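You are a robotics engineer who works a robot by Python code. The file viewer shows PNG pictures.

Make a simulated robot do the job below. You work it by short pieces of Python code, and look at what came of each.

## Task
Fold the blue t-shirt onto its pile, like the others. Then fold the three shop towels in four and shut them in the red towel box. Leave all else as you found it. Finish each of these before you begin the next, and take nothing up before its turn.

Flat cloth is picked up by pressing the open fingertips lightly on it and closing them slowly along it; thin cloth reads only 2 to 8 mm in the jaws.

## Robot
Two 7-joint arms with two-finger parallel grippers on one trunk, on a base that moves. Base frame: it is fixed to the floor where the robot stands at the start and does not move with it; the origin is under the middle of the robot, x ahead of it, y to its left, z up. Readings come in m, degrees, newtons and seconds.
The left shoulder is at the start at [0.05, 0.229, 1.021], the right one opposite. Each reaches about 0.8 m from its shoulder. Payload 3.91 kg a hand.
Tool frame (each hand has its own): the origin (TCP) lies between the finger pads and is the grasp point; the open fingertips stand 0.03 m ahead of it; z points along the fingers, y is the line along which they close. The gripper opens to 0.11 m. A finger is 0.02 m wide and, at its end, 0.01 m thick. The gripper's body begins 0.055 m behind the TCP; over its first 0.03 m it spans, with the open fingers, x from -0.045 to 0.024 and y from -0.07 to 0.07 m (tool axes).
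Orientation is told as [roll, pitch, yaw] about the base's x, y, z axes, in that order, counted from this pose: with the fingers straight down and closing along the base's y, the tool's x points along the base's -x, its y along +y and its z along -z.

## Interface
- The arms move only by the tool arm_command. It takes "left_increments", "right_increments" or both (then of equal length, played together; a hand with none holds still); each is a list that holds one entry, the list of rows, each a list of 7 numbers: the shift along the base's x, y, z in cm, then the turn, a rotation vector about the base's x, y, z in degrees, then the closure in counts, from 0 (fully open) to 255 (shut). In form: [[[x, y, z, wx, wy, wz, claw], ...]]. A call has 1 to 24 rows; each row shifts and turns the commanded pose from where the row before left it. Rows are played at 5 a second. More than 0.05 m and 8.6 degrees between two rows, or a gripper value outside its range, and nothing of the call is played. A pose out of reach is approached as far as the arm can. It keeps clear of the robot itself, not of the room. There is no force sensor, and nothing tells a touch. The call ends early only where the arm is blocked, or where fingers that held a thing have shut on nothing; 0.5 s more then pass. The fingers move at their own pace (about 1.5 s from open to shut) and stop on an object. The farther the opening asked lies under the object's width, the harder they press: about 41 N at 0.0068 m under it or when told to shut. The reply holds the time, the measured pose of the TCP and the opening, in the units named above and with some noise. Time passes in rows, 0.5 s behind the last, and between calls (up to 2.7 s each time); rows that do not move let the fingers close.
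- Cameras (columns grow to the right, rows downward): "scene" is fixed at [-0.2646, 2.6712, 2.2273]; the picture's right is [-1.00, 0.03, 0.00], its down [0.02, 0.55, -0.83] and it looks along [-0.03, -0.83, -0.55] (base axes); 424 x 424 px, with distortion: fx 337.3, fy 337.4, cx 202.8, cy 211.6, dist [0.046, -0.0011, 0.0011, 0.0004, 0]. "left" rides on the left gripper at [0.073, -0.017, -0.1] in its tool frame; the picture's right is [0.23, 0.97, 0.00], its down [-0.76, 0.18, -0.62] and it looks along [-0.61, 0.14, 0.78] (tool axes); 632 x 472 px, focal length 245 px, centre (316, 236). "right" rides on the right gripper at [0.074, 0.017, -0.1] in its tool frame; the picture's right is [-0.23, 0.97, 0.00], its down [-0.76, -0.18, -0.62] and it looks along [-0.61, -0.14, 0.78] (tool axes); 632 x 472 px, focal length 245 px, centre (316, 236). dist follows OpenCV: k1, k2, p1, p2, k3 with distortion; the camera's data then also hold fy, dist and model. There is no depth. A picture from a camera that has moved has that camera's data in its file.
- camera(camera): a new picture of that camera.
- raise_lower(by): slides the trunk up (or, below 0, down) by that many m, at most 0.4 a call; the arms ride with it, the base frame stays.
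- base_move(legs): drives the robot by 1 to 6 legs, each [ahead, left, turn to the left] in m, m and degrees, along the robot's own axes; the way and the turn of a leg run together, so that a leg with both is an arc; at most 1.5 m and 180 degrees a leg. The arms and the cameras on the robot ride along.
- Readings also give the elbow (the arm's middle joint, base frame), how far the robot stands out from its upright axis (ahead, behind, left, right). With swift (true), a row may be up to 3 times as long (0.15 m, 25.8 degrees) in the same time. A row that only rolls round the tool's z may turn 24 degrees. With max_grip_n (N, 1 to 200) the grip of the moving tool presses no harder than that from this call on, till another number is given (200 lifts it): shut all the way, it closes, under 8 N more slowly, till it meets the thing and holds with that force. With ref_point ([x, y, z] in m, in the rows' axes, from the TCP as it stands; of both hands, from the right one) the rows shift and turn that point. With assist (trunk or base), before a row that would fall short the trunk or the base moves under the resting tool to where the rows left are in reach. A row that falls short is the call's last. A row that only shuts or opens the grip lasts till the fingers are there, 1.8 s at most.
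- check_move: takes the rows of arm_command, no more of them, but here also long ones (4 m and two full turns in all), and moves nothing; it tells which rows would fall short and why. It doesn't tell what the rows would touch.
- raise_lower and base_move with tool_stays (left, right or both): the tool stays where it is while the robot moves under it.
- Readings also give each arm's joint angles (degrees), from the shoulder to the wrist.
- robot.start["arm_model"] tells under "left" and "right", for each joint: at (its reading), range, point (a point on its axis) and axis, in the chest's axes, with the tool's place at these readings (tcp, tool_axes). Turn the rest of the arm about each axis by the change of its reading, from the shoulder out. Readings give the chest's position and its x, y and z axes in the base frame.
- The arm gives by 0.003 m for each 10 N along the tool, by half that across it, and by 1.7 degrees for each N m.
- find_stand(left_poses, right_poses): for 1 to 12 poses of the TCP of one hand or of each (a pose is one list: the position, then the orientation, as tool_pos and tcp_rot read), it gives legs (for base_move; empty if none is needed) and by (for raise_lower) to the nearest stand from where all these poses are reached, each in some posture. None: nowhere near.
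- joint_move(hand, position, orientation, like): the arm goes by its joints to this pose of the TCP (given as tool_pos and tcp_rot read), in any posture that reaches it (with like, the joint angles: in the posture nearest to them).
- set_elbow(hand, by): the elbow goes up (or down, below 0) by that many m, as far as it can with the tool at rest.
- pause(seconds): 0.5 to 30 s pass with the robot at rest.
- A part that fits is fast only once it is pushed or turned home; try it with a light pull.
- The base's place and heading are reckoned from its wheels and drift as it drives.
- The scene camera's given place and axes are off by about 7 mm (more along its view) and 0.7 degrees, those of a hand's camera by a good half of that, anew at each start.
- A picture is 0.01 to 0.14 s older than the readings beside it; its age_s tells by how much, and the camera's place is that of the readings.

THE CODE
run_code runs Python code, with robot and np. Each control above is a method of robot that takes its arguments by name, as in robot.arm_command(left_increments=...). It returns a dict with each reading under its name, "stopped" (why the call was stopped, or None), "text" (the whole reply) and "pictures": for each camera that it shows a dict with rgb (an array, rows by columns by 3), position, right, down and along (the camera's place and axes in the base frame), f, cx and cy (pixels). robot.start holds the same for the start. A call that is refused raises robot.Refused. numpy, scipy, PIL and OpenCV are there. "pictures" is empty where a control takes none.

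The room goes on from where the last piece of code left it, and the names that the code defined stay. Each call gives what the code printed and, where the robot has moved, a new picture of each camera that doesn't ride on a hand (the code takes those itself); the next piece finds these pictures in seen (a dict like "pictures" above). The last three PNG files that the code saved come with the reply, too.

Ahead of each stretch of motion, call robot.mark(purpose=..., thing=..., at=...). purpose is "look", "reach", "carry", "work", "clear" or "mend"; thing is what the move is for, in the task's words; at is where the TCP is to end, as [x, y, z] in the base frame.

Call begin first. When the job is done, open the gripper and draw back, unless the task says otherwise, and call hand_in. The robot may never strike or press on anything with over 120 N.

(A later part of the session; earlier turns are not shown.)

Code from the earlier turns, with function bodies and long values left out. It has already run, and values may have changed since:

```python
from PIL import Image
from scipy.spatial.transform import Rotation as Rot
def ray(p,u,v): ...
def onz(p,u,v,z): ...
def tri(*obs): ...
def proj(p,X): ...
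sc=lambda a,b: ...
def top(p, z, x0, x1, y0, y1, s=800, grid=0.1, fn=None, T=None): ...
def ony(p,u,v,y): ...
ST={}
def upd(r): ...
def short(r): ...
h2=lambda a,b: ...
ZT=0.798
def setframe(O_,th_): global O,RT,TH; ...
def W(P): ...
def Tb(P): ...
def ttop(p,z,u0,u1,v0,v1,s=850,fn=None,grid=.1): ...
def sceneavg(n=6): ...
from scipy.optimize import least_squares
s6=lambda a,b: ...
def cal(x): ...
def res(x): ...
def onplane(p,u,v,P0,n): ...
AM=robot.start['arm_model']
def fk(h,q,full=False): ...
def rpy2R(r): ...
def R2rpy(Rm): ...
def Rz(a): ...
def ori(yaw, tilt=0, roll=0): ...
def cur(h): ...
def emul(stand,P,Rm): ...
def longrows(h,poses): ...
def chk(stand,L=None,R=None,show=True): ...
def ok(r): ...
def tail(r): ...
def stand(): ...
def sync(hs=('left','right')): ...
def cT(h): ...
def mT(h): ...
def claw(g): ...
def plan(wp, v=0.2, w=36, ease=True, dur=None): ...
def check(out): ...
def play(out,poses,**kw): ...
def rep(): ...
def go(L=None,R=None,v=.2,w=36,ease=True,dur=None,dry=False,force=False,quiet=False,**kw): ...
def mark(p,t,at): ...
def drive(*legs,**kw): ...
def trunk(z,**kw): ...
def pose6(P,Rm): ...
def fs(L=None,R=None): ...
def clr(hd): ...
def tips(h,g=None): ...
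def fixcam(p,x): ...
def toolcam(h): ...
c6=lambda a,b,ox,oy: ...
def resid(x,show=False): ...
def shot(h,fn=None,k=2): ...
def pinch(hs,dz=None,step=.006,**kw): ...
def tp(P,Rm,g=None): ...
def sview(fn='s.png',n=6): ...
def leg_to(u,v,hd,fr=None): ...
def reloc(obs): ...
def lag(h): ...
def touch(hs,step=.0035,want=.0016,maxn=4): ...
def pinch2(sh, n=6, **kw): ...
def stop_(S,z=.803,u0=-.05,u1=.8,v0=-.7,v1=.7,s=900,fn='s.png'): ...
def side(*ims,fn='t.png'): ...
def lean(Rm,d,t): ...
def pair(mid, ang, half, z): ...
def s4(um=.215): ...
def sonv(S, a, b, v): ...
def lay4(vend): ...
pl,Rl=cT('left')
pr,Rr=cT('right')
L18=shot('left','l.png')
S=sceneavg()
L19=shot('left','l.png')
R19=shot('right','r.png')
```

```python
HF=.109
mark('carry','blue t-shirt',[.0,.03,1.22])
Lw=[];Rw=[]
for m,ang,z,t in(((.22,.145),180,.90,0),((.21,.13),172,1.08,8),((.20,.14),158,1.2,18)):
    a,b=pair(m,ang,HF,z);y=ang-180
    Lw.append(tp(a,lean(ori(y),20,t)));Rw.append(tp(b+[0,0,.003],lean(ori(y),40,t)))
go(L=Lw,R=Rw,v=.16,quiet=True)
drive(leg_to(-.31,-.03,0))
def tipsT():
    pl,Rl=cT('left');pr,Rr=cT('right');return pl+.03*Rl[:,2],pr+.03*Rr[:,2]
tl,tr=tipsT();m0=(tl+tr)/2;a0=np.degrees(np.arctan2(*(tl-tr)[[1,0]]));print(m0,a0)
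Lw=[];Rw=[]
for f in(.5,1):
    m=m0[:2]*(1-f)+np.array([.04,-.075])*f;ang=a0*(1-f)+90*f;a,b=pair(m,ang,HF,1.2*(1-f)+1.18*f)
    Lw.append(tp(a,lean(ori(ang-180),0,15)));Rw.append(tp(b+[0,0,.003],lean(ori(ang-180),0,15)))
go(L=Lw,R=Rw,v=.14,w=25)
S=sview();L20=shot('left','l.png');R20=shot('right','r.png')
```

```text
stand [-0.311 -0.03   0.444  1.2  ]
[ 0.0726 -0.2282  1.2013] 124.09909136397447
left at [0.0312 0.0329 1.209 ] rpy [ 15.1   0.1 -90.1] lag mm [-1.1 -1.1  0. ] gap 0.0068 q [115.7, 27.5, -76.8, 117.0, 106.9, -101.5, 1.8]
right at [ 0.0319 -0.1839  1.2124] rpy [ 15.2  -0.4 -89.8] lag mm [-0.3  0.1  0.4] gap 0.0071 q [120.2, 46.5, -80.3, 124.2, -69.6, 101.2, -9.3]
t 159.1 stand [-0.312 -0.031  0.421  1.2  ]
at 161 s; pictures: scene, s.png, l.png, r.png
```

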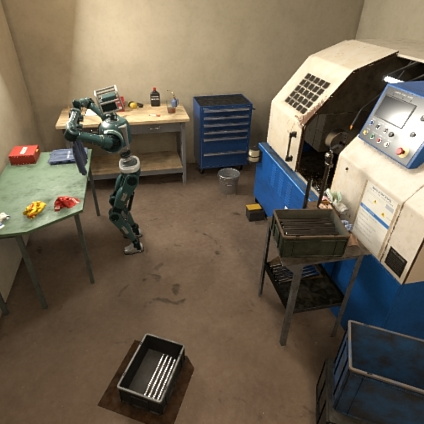

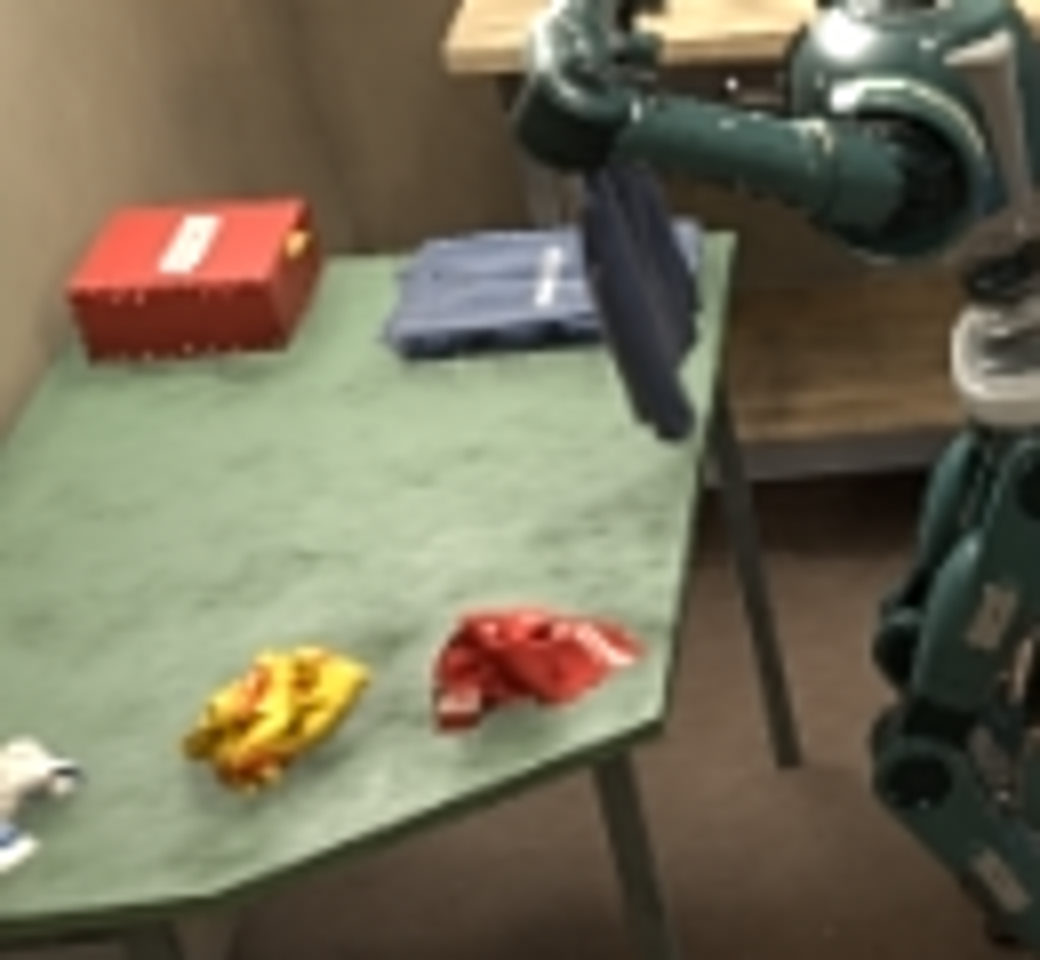

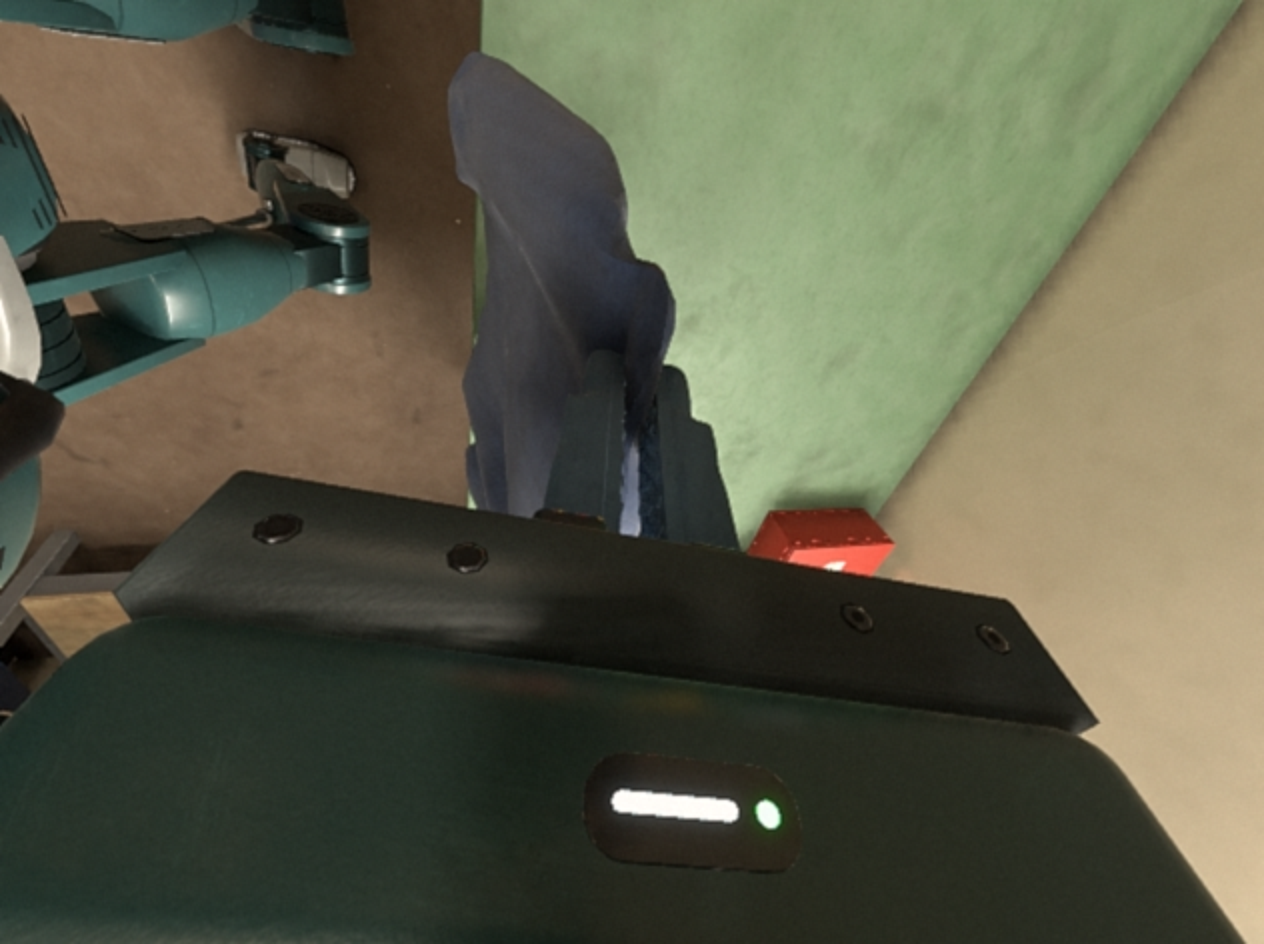

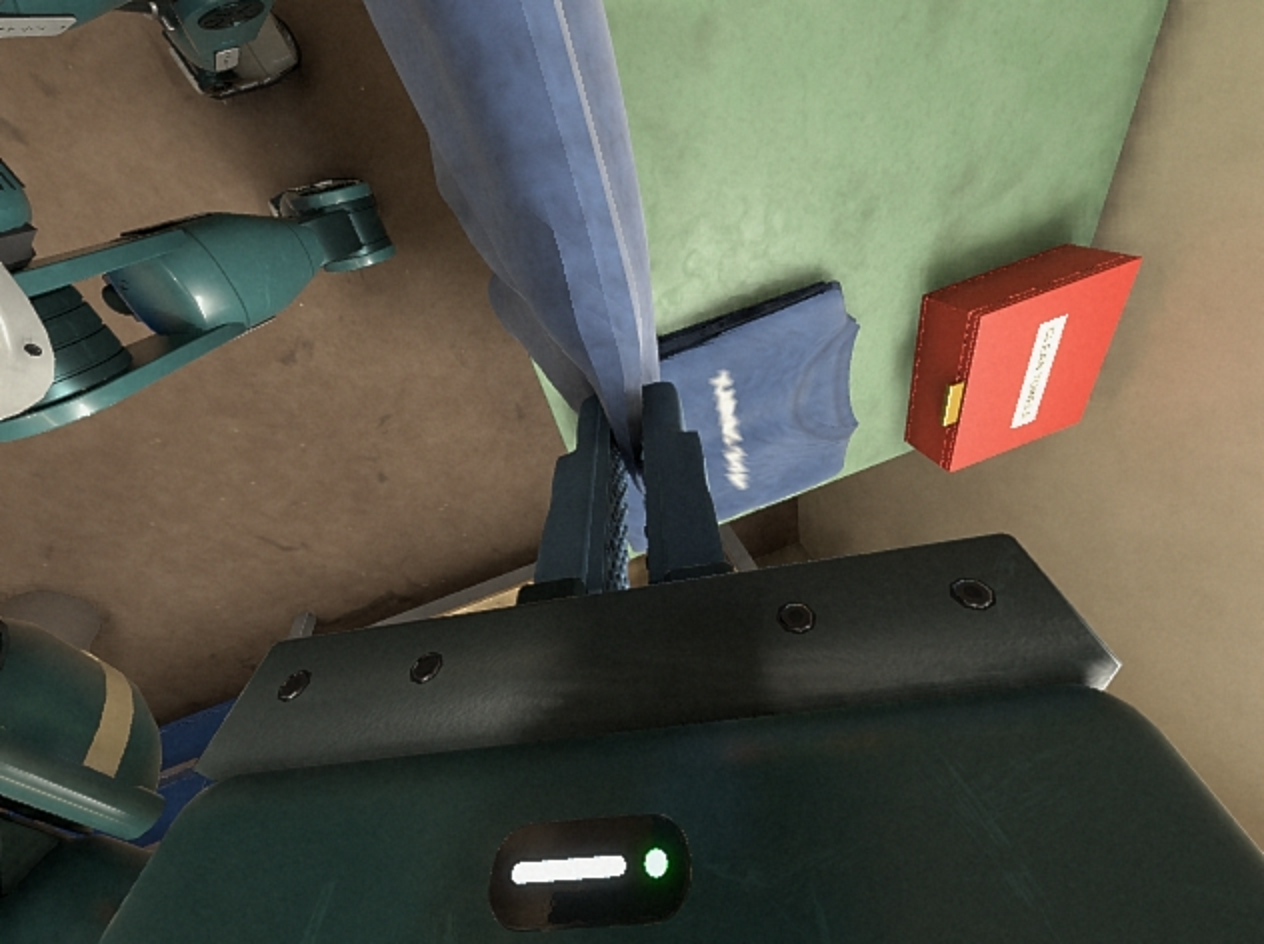

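```python
mark('carry','blue t-shirt',[.265,.034,.856])
Lw=[];Rw=[]
for u,z,t in((-.012,1.135,10),(-.012,1.08,5),(.06,1.03,5),(.17,.925,5),(.265,.826,5)):
    a,b=pair((u,-.075),90,HF,z)
    Lw.append(tp(a,lean(ori(-90),0,t)));Rw.append(tp(b+[0,0,.003],lean(ori(-90),0,t)))
go(L=Lw,R=Rw,v=.13)
S=sview();L20=shot('left','l.png');R20=shot('right','r.png')
```

```text
left at [0.2614 0.0331 0.8562] rpy [  5.3   0.  -90. ] lag mm [-1.  -0.9  0.3] gap 0.0068 q [77.5, 9.9, -99.0, 56.9, 81.4, -70.5, -40.6]
right at [ 0.2608 -0.1838  0.8591] rpy [  5.2   0.2 -89.9] lag mm [-1.5  0.2  0.2] gap 0.0071 q [79.1, 24.6, -100.5, 66.8, -97.2, 68.5, -44.8]
t 165.5 stand [-0.312 -0.031  0.421  1.199]
at 166 s; pictures: scene, s.png, l.png, r.png
```

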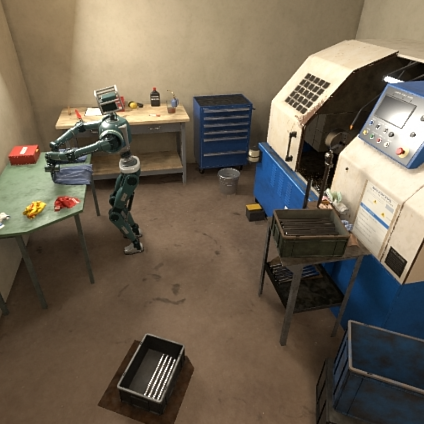

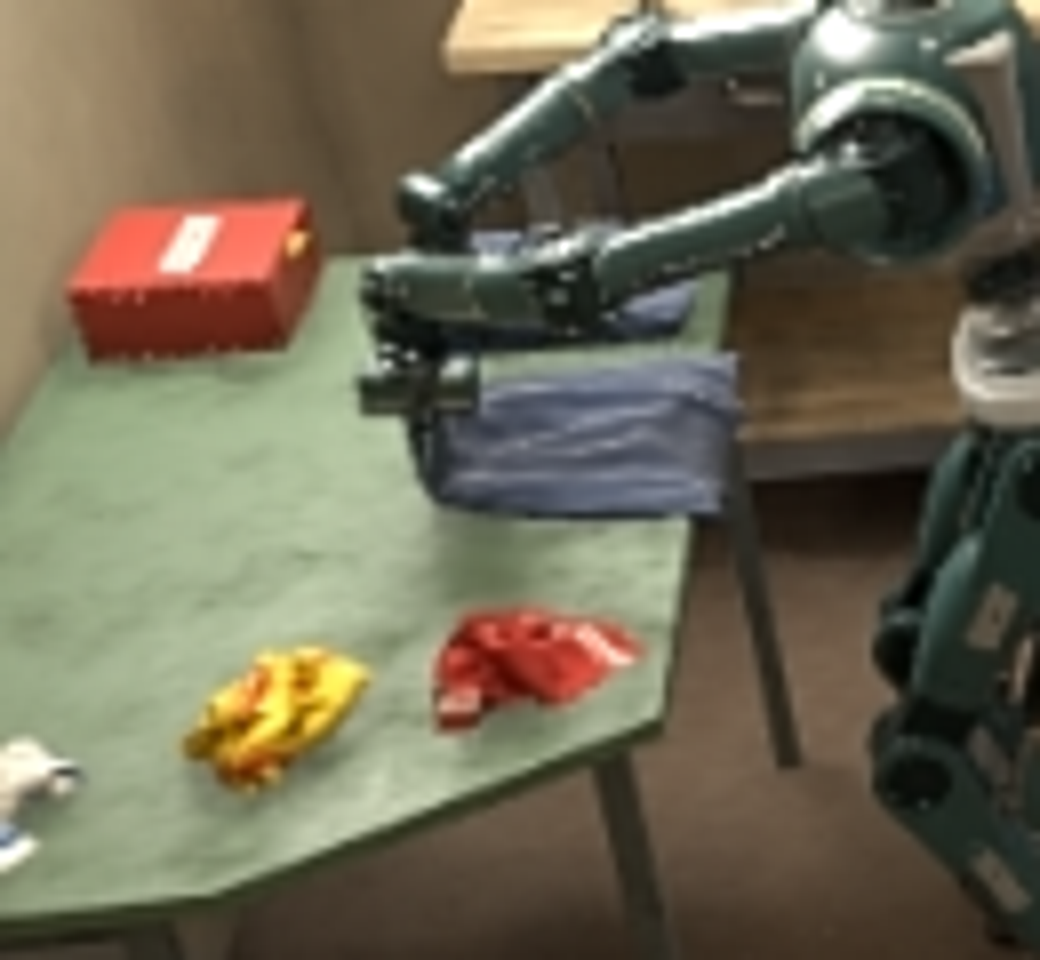

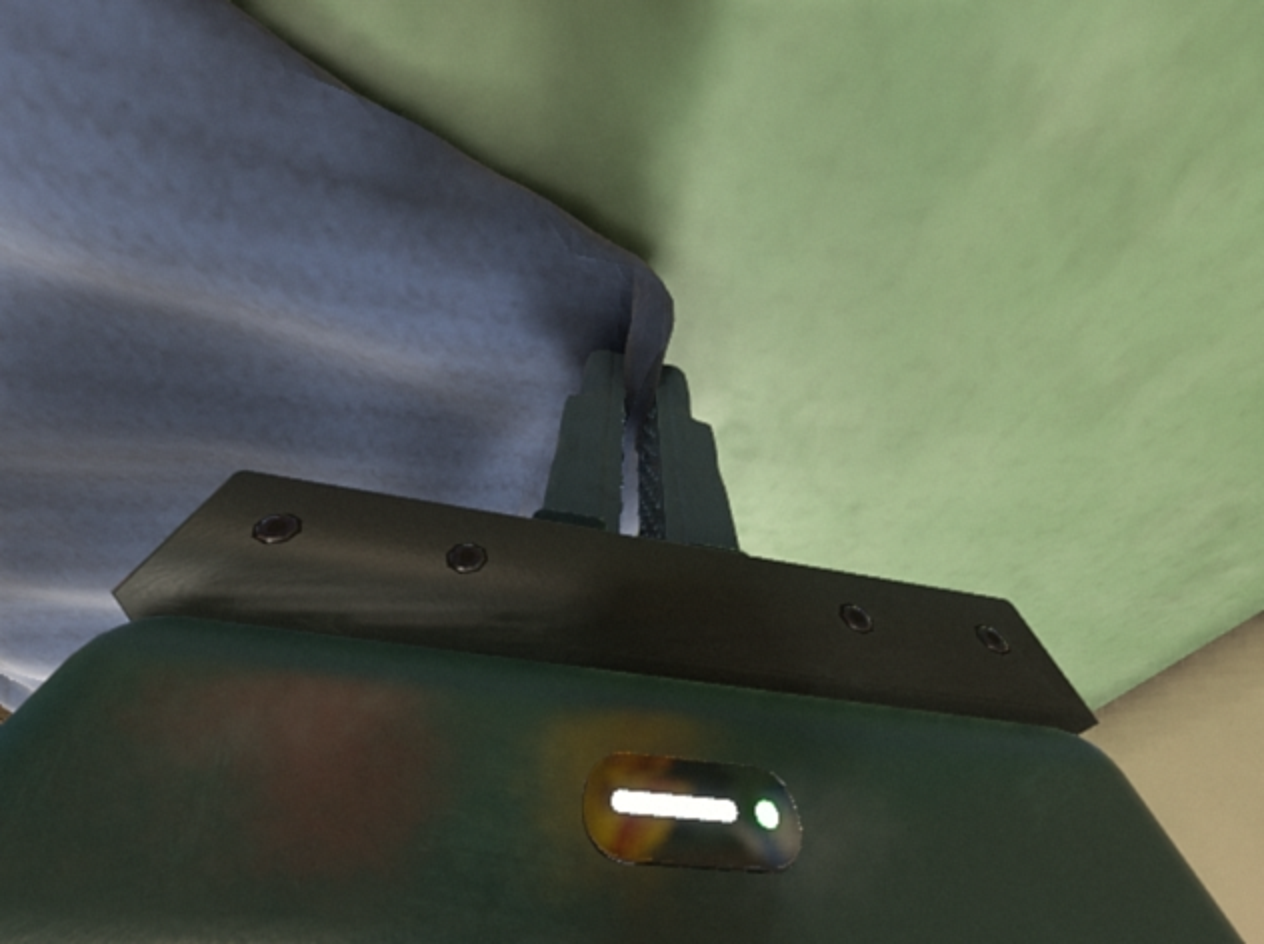

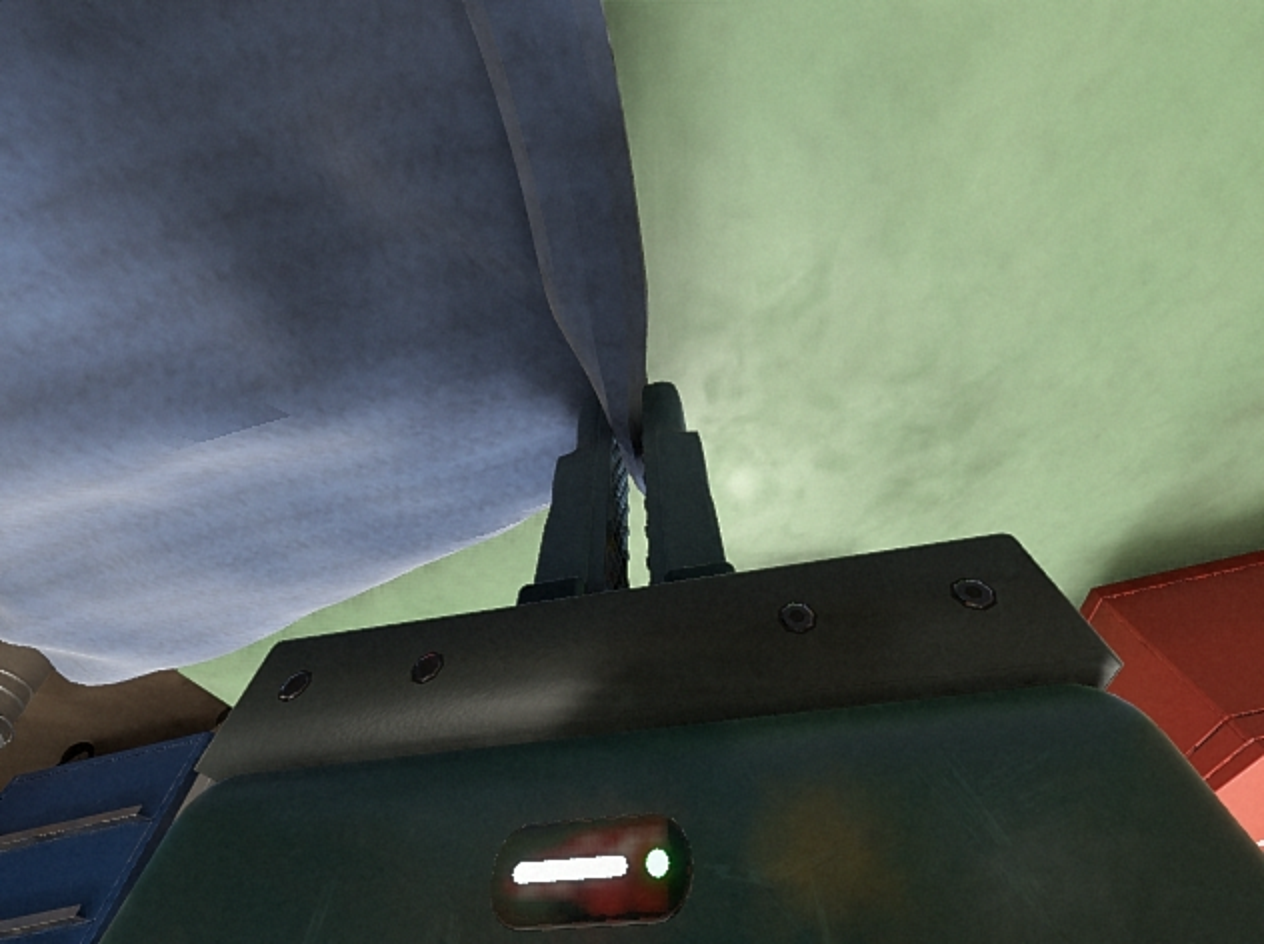

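```python
mark('clear','blue t-shirt',[.06,.07,1.03])
pl,Rl=cT('left');pr,Rr=cT('right')
go(L=[(pl+[.002,0,-.01],Rl,.01),(pl+[.008,0,-.01],Rl,.04),(pl+[.008,0,.05],ori(-80),.046),([.03,.07,1.04],ori(0),.046)],
   R=[(pr+[.002,0,-.01],Rr,.01),(pr+[.008,0,-.01],Rr,.04),(pr+[.008,0,.05],ori(-80),.046),([.03,-.21,1.04],ori(0),.046)],v=[.05,.05,.15,.2],dur=[.3,.5,0,0],w=40)
L21=shot('left','l.png');R21=shot('right','r.png')
side(ttop(L21,.808,-.1,.35,-.35,.2,s=1250,grid=.05),ttop(R21,.808,-.1,.35,-.35,.2,s=1250,grid=.05))
```

```text
left at [0.029  0.0697 1.0408] rpy [ 0.2 -0.1 -0.3] lag mm [-1.  -0.3  0.8] gap 0.0473 q [97.0, 36.4, -90.9, 124.2, 96.4, -89.7, 87.0]
right at [ 0.0295 -0.2098  1.0412] rpy [ 0.1 -0.2  0.1] lag mm [-0.5  0.2  1.2] gap 0.0445 q [98.2, 54.0, -92.2, 129.9, -83.6, 90.2, -103.7]
t 170.4 stand [-0.312 -0.031  0.421  1.199]
at 170 s; pictures: scene, l.png, r.png, t.png
```

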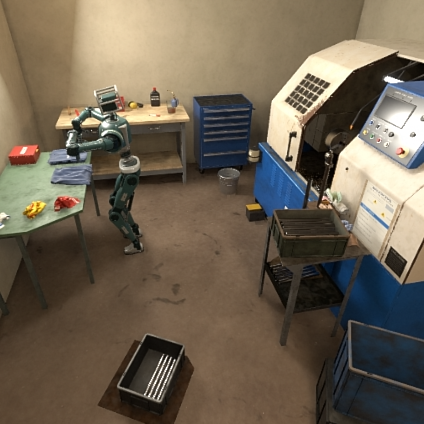

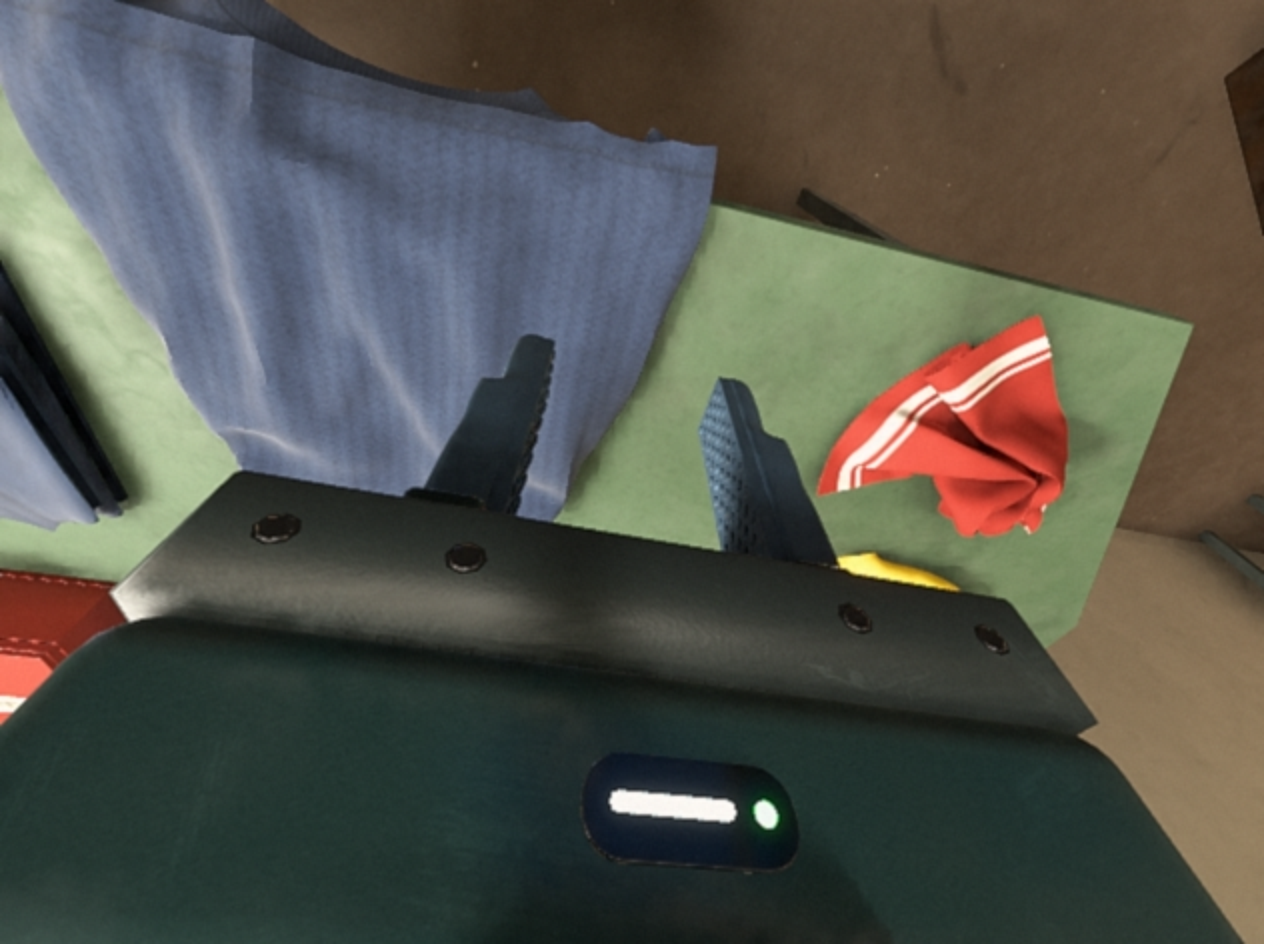

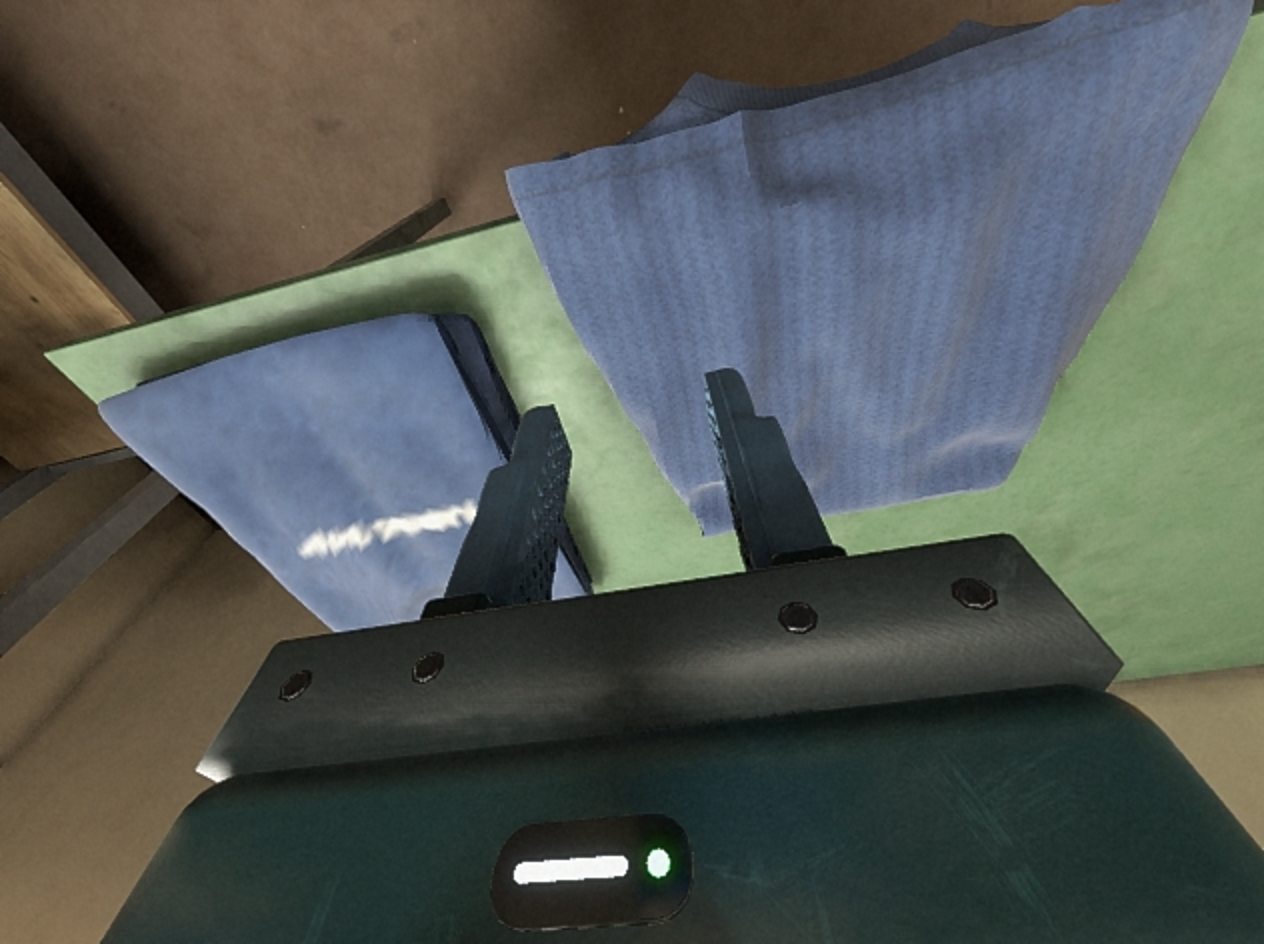

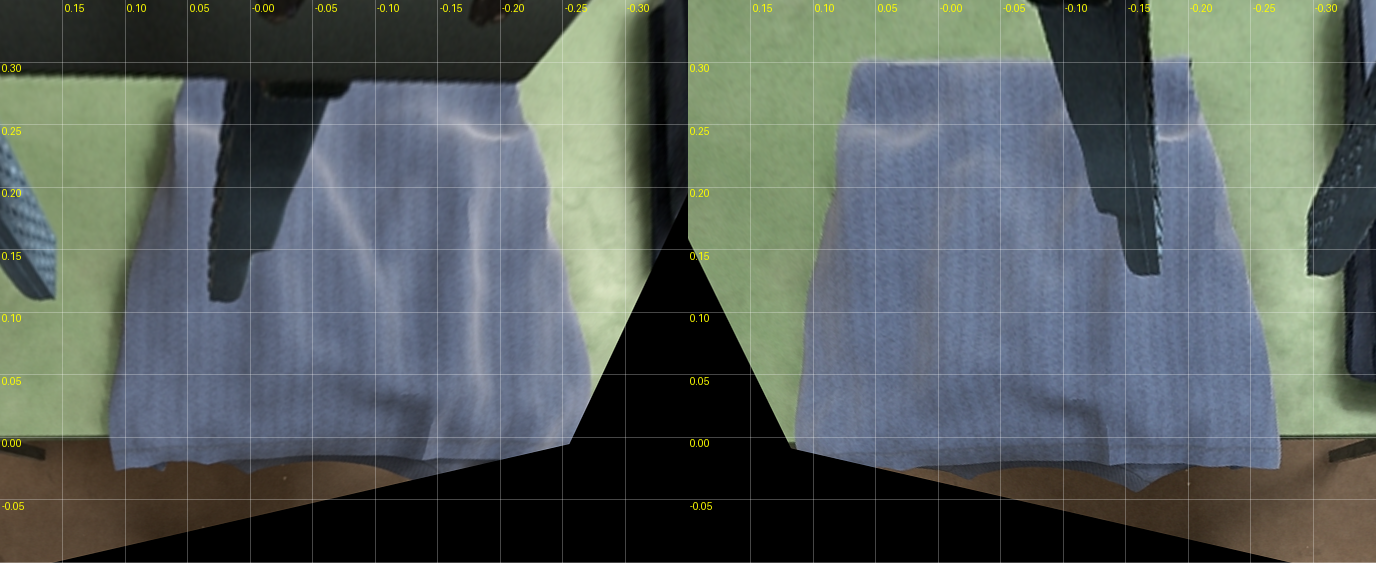

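```python
print('edge',Tb(onz(L21,*h2(1192,325),ZT)),Tb(onz(L21,*h2(715,203),ZT)),Tb(onz(R21,*h2(45,355),ZT)),Tb(onz(R21,*h2(515,218),ZT)))
HL=lean(ori(-90),0,90);HR=lean(ori(90),0,90);HR2=HL
st=(-.5,-.075,0,1.2)
for nm,mid,Hr in(('out',lean(ori(45),0,45),HR),('in',lean(ori(-45),0,45),HR2)):
    r=chk(st,L=[([-.16,.07,1.04],ori(0)),([-.12,.08,.93],lean(ori(-45),0,45)),([-.1,.09,.805],HL),([-.03,.09,.805],HL),([-.03,.03,.805],HL),([.05,.03,1.0],lean(ori(-90),0,50)),([.0,.03,1.2],lean(ori(-90),0,30))],
      R=[([-.16,-.21,1.04],ori(0)),([-.12,-.23,.93],mid),([-.1,-.25,.805],Hr),([-.03,-.25,.805],Hr),([-.03,-.19,.805],Hr),([.05,-.19,1.0],lean(Hr,0,-40)),([.0,-.19,1.2],lean(Hr,0,-60))],show=False)
    print(nm,'ok' if ok(r) else r['text'])
```

```text
edge [0.0004 0.4824 0.798 ] [0.0026 0.1182 0.798 ] [ 0.0101 -0.6508  0.798 ] [ 0.0019 -0.2781  0.798 ]
out right hand would fall short: row 3, 4, 5, 6, 7 (row 3: joint 3, 5 at its end (1 is at the shoulder); short by 0.115 m and 56.0 degrees; another posture of the arm reaches the last pose; with assist the robot looks for a place from which the rows are in reach)
in right hand would fall short: row 3, 4, 5, 6 (row 3: joint 5 at its end (1 is at the shoulder); short by 0.125 m and 61.0 degrees; another posture of the arm reaches the last pose; with assist the robot looks for a place from which the rows are in reach)
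at 170 s; pictures: scene
```

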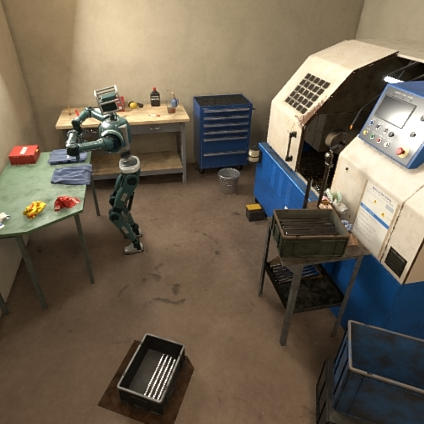

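```python
def toChest(st,P,Rm):
    u0,v0,hd,cz=st;return Rz(-hd)@(np.array(P)-[u0,v0,cz]),Rz(-hd)@Rm
def fromChest(st,P,Rm):
    u0,v0,hd,cz=st;return Rz(hd)@P+[u0,v0,cz],Rz(hd)@Rm
def ik(h,st,P,Rm,q0):
    Pc,Rc=toChest(st,P,Rm);rg=np.array(AM[h]['range']);q0=np.clip(q0,rg[:,0]+1,rg[:,1]-1)
    def f(q):
        X,Ro=fk(h,q);return np.r_[(X-Pc)*1000,np.degrees(Rot.from_matrix(Ro@Rc.T).as_rotvec())*3,(q-q0)*.02]
    s=least_squares(f,q0,bounds=(rg[:,0],rg[:,1]));return s.x.round(1),round(float(np.linalg.norm(s.fun[:6])),1)
def jpath(h,st,qa,qb,n=8):
    for f in np.linspace(0,1,n+1):
        q=np.array(qa)*(1-f)+np.array(qb)*f;X,Ro,P,A=fk(h,q,True);X,Ro=fromChest(st,X,Ro);print(round(f,2),'tip',(X+.03*Ro[:,2]).round(3),'z',Ro[:,2].round(2),'elbow',fromChest(st,P[3],Ro)[0].round(2))
ql=np.array(ST['left_joint angles']);qr=np.array(ST['right_joint angles'])
st=(-.5,-.075,0,1.2)
qL,e=ik('left',st,[-.12,.085,.81],HL,[30,20,-30,90,20,-30,0]);print(qL,e)
qR,e=ik('right',st,[-.12,-.245,.81],HR,qL);print(qR,e)
jpath('right',st,qr,qR);jpath('left',st,ql,qL)
```

```text
[  3.6  37.5 -68.8 100.7 -82.4 -67.6  24.7] 0.0
[  3.4  39.  -68.6 101.1 -82.4 -67.4  25.9] 0.0
0.0 tip [-0.16  -0.257  1.011] z [ 0.  0. -1.] elbow [-0.25 -0.54  1.23]
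0.12 tip [-0.157 -0.175  0.979] z [-0.06  0.36 -0.93] elbow [-0.24 -0.54  1.19]
0.25 tip [-0.148 -0.105  0.967] z [-0.06  0.66 -0.75] elbow [-0.24 -0.53  1.14]
0.38 tip [-0.126 -0.057  0.965] z [ 0.04  0.86 -0.5 ] elbow [-0.25 -0.52  1.1 ]
0.5 tip [-0.095 -0.039  0.961] z [ 0.24  0.94 -0.25] elbow [-0.27 -0.52  1.06]
0.62 tip [-0.061 -0.053  0.944] z [ 0.49  0.87 -0.07] elbow [-0.3  -0.51  1.02]
0.75 tip [-0.041 -0.097  0.91 ] z [0.75 0.66 0.03] elbow [-0.34 -0.5   0.99]
0.88 tip [-0.047 -0.164  0.861] z [0.93 0.36 0.04] elbow [-0.38 -0.49  0.96]
1.0 tip [-0.09  -0.244  0.81 ] z [ 1.  0. -0.] elbow [-0.43 -0.48  0.95]
0.0 tip [-0.158  0.024  1.011] z [ 0.  0. -1.] elbow [-0.19  0.32  1.23]
0.12 tip [-0.094  0.014  0.97 ] z [ 0.22 -0.05 -0.97] elbow [-0.19  0.32  1.18]
0.25 tip [-0.04   0.017  0.933] z [ 0.42 -0.06 -0.9 ] elbow [-0.2   0.32  1.13]
0.38 tip [-0.     0.031  0.901] z [ 0.61 -0.02 -0.79] elbow [-0.22  0.32  1.08]
0.5 tip [0.021 0.052 0.873] z [ 0.76  0.04 -0.65] elbow [-0.25  0.32  1.04]
0.62 tip [0.022 0.075 0.851] z [ 0.87  0.11 -0.49] elbow [-0.28  0.33  1.  ]
0.75 tip [0.003 0.091 0.834] z [ 0.94  0.14 -0.31] elbow [-0.33  0.33  0.97]
0.88 tip [-0.035  0.096  0.821] z [ 0.98  0.1  -0.14] elbow [-0.38  0.33  0.95]
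1.0 tip [-0.09   0.085  0.81 ] z [ 1. -0. -0.] elbow [-0.43  0.33  0.94]
at 170 s; pictures: none, as the robot has not moved
```

```python
def jmove(h,P,Rm,like=None):
    kw=dict(hand=h,position=[float(x) for x in W(P)],orientation=[float(x) for x in R2rpy(RT@Rm)])
    if like is not None: kw['like']=[float(x) for x in like]
    r=upd(robot.joint_move(**kw));sync([h])
    if r['stopped']: print('JM',r['text'])
    return r
mark('reach','blue t-shirt',[-.10,.085,.815])
drive(leg_to(-.5,-.075,0))
go(L=[([-.13,.07,.93],lean(ori(-45),0,45),.046),([-.105,.085,.812],HL,.046)],w=40,quiet=True)
mark('reach','blue t-shirt',[-.105,-.245,.812])
jmove('right',[-.105,-.245,.812],HR,qR);rep()
L22=shot('left','l.png');R22=shot('right','r.png')
```

```text
stand [-0.498 -0.076  0.233  1.199]
left at [-0.1043  0.0854  0.8113] rpy [ 89.8   0.1 -89.9] lag mm [ 0.7  0.4 -0.7] gap 0.0473 q [53.6, 28.8, -133.6, 100.0, -46.0, -104.2, 42.9]
right at [-0.1047 -0.2448  0.812 ] rpy [-90.    0.3  90. ] lag mm [0. 0. 0.] gap 0.0445 q [3.0, 38.1, -65.5, 100.6, -82.1, -64.9, 24.9]
t 180.8 stand [-0.498 -0.076  0.233  1.199]
at 181 s; pictures: scene, l.png, r.png
```

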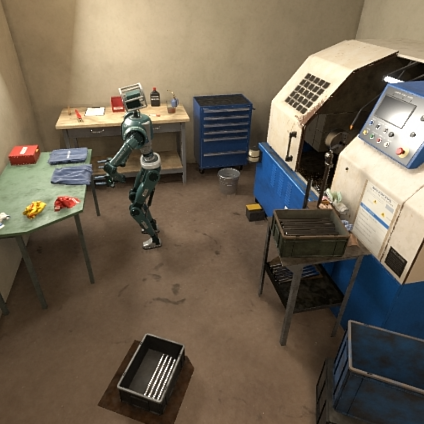

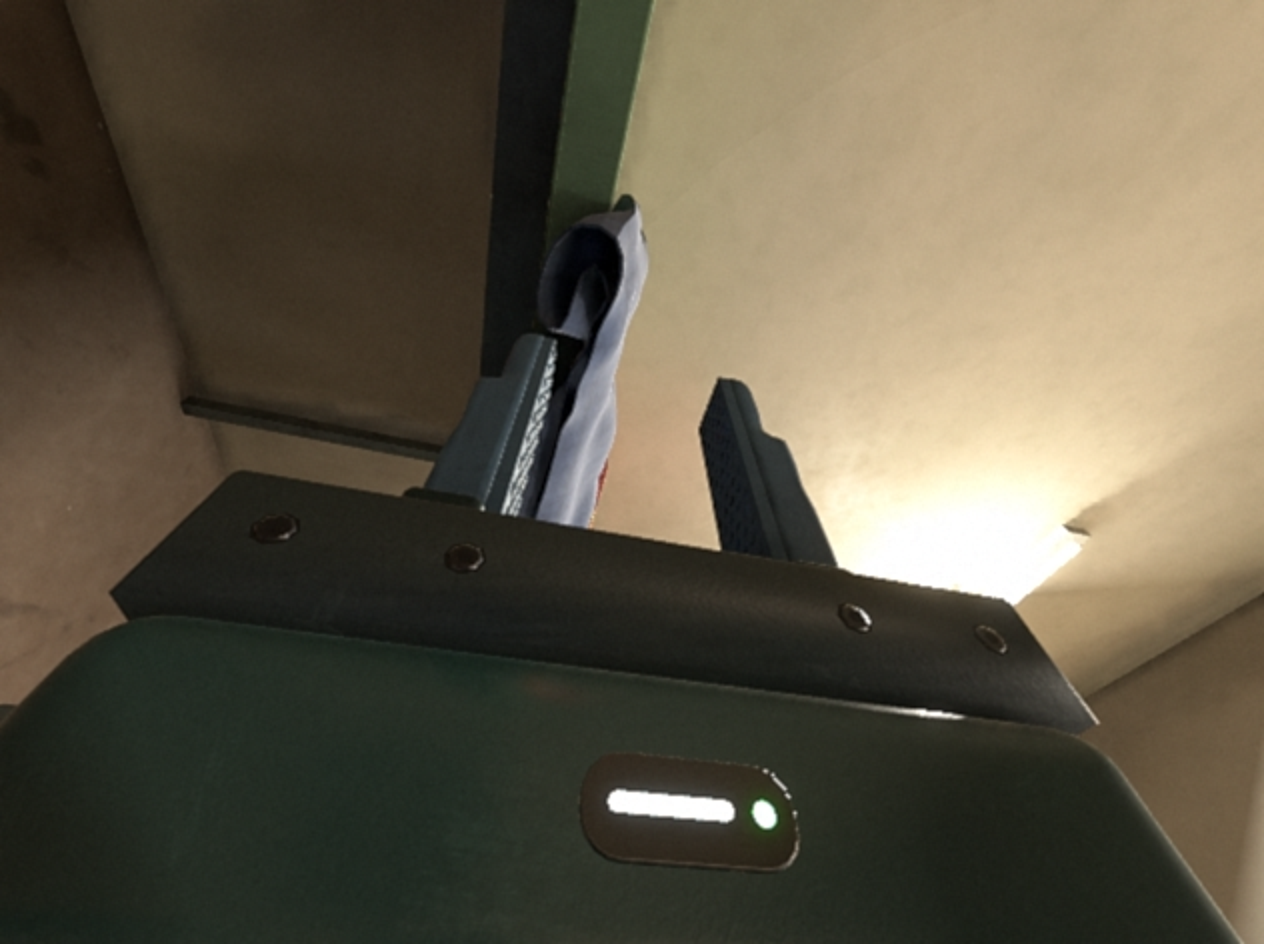

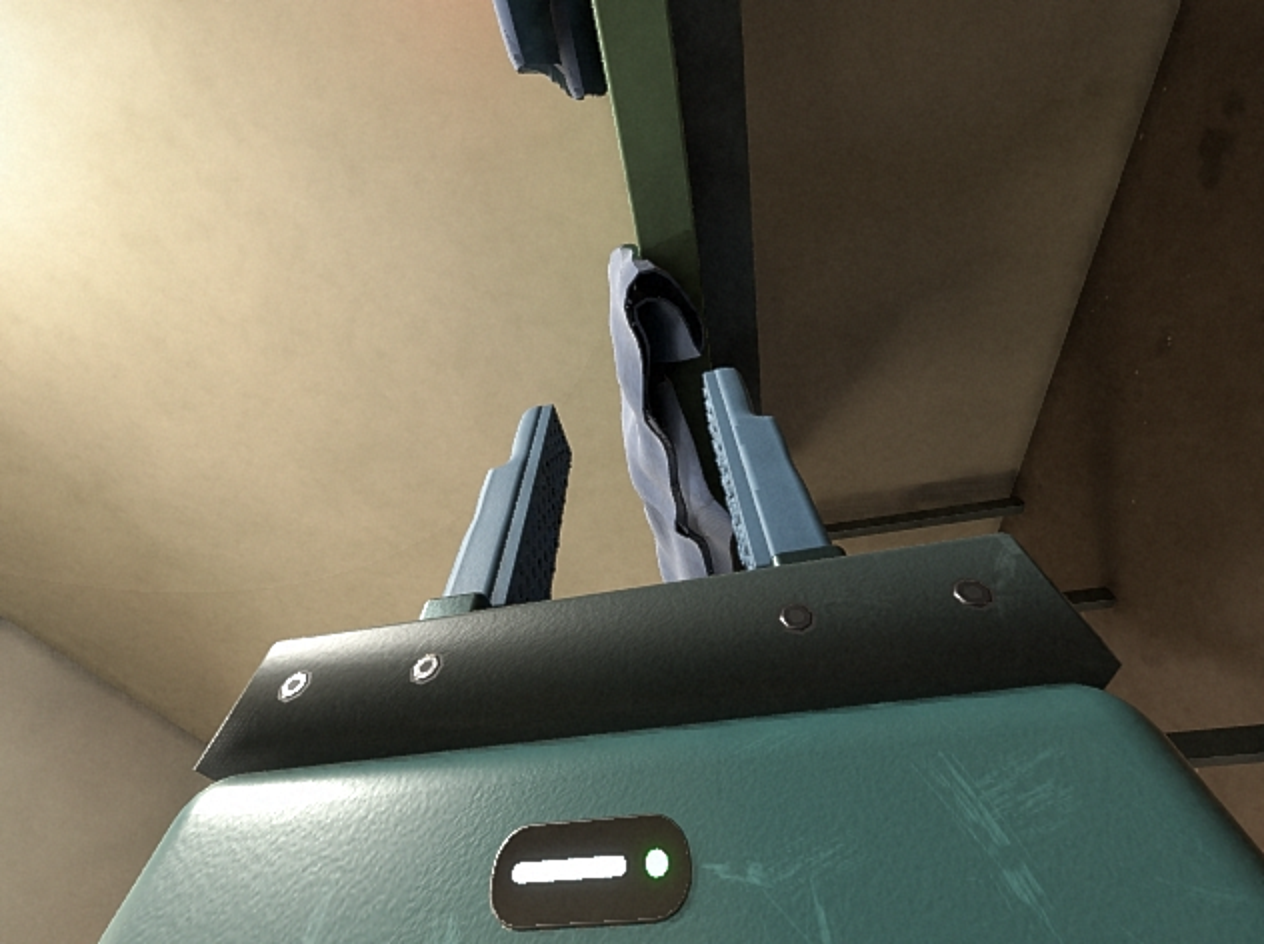

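```python
def front(p,u,v0,v1,z0,z1,s=4000,gam=.6,grid=.02):
    T=lambda P:W(np.stack([np.full_like(P[...,0],u),P[...,1],P[...,0]],-1))
    q=dict(p);q['rgb']=(255*(p['rgb']/255.)**gam).astype('u1')
    return top(q,0,z0,z1,v0,v1,s=s,grid=grid,T=T)
def stack(*ims,fn='t.png'):
    w=max(i.size[0] for i in ims);h=sum(i.size[1] for i in ims);o=Image.new('RGB',(w,h));y=0
    for i in ims: o.paste(i,(0,y));y+=i.size[1]
    o.save(fn)
def avgshot(h,n=4):
    f=[shot(h) for i in range(n)];p=dict(f[0]);p['rgb']=np.mean([x['rgb'].astype(float) for x in f],0).astype('u1');return p
L22=avgshot('left');R22=avgshot('right')
stack(front(L22,-.02,-.08,.16,.75,.85,s=5000),front(R22,-.02,-.34,-.10,.75,.85,s=5000))
```

```text
at 181 s; pictures: t.png
```

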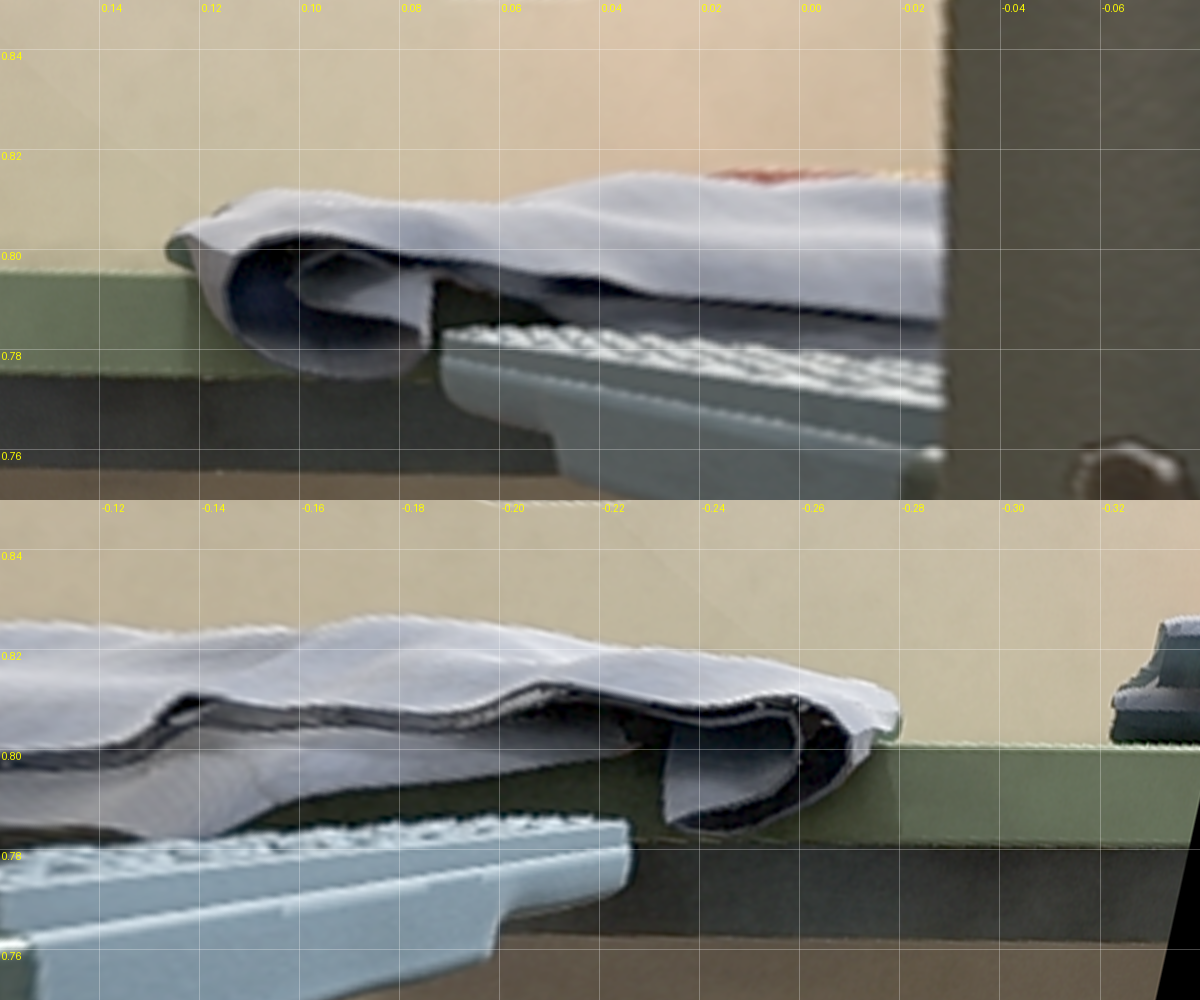

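```python
mark('mend','blue t-shirt',[-.036,.099,.792])
go(L=[([-.07,.099,.792],HL,.046),([-.037,.099,.792],HL,.046)],R=[([-.07,-.256,.798],HR,.046),([-.037,-.256,.798],HR,.046)],v=.06)
L23=avgshot('left');R23=avgshot('right')
def big(p,box=(200,100,440,290),k=5,gam=.7):
    a=(255*(p['rgb']/255.)**gam).astype('u1');return Image.fromarray(a).crop(box).resize(((box[2]-box[0])*k,(box[3]-box[1])*k),Image.BICUBIC)
big(L23).save('l.png');big(R23).save('r.png')
```

```text
left at [-0.0361  0.1     0.7911] rpy [ 89.8   0.1 -89.9] lag mm [ 0.9  1.  -0.9] gap 0.0473 q [49.4, 31.5, -120.9, 87.9, -49.6, -88.0, 44.5]
right at [-0.0368 -0.2555  0.7989] rpy [-89.8  -0.2  90. ] lag mm [0.2 0.5 0.9] gap 0.0445 q [10.6, 34.7, -63.3, 90.2, -79.3, -57.8, 29.5]
t 182.9 stand [-0.498 -0.076  0.233  1.199]
at 183 s; pictures: scene, l.png, r.png
```

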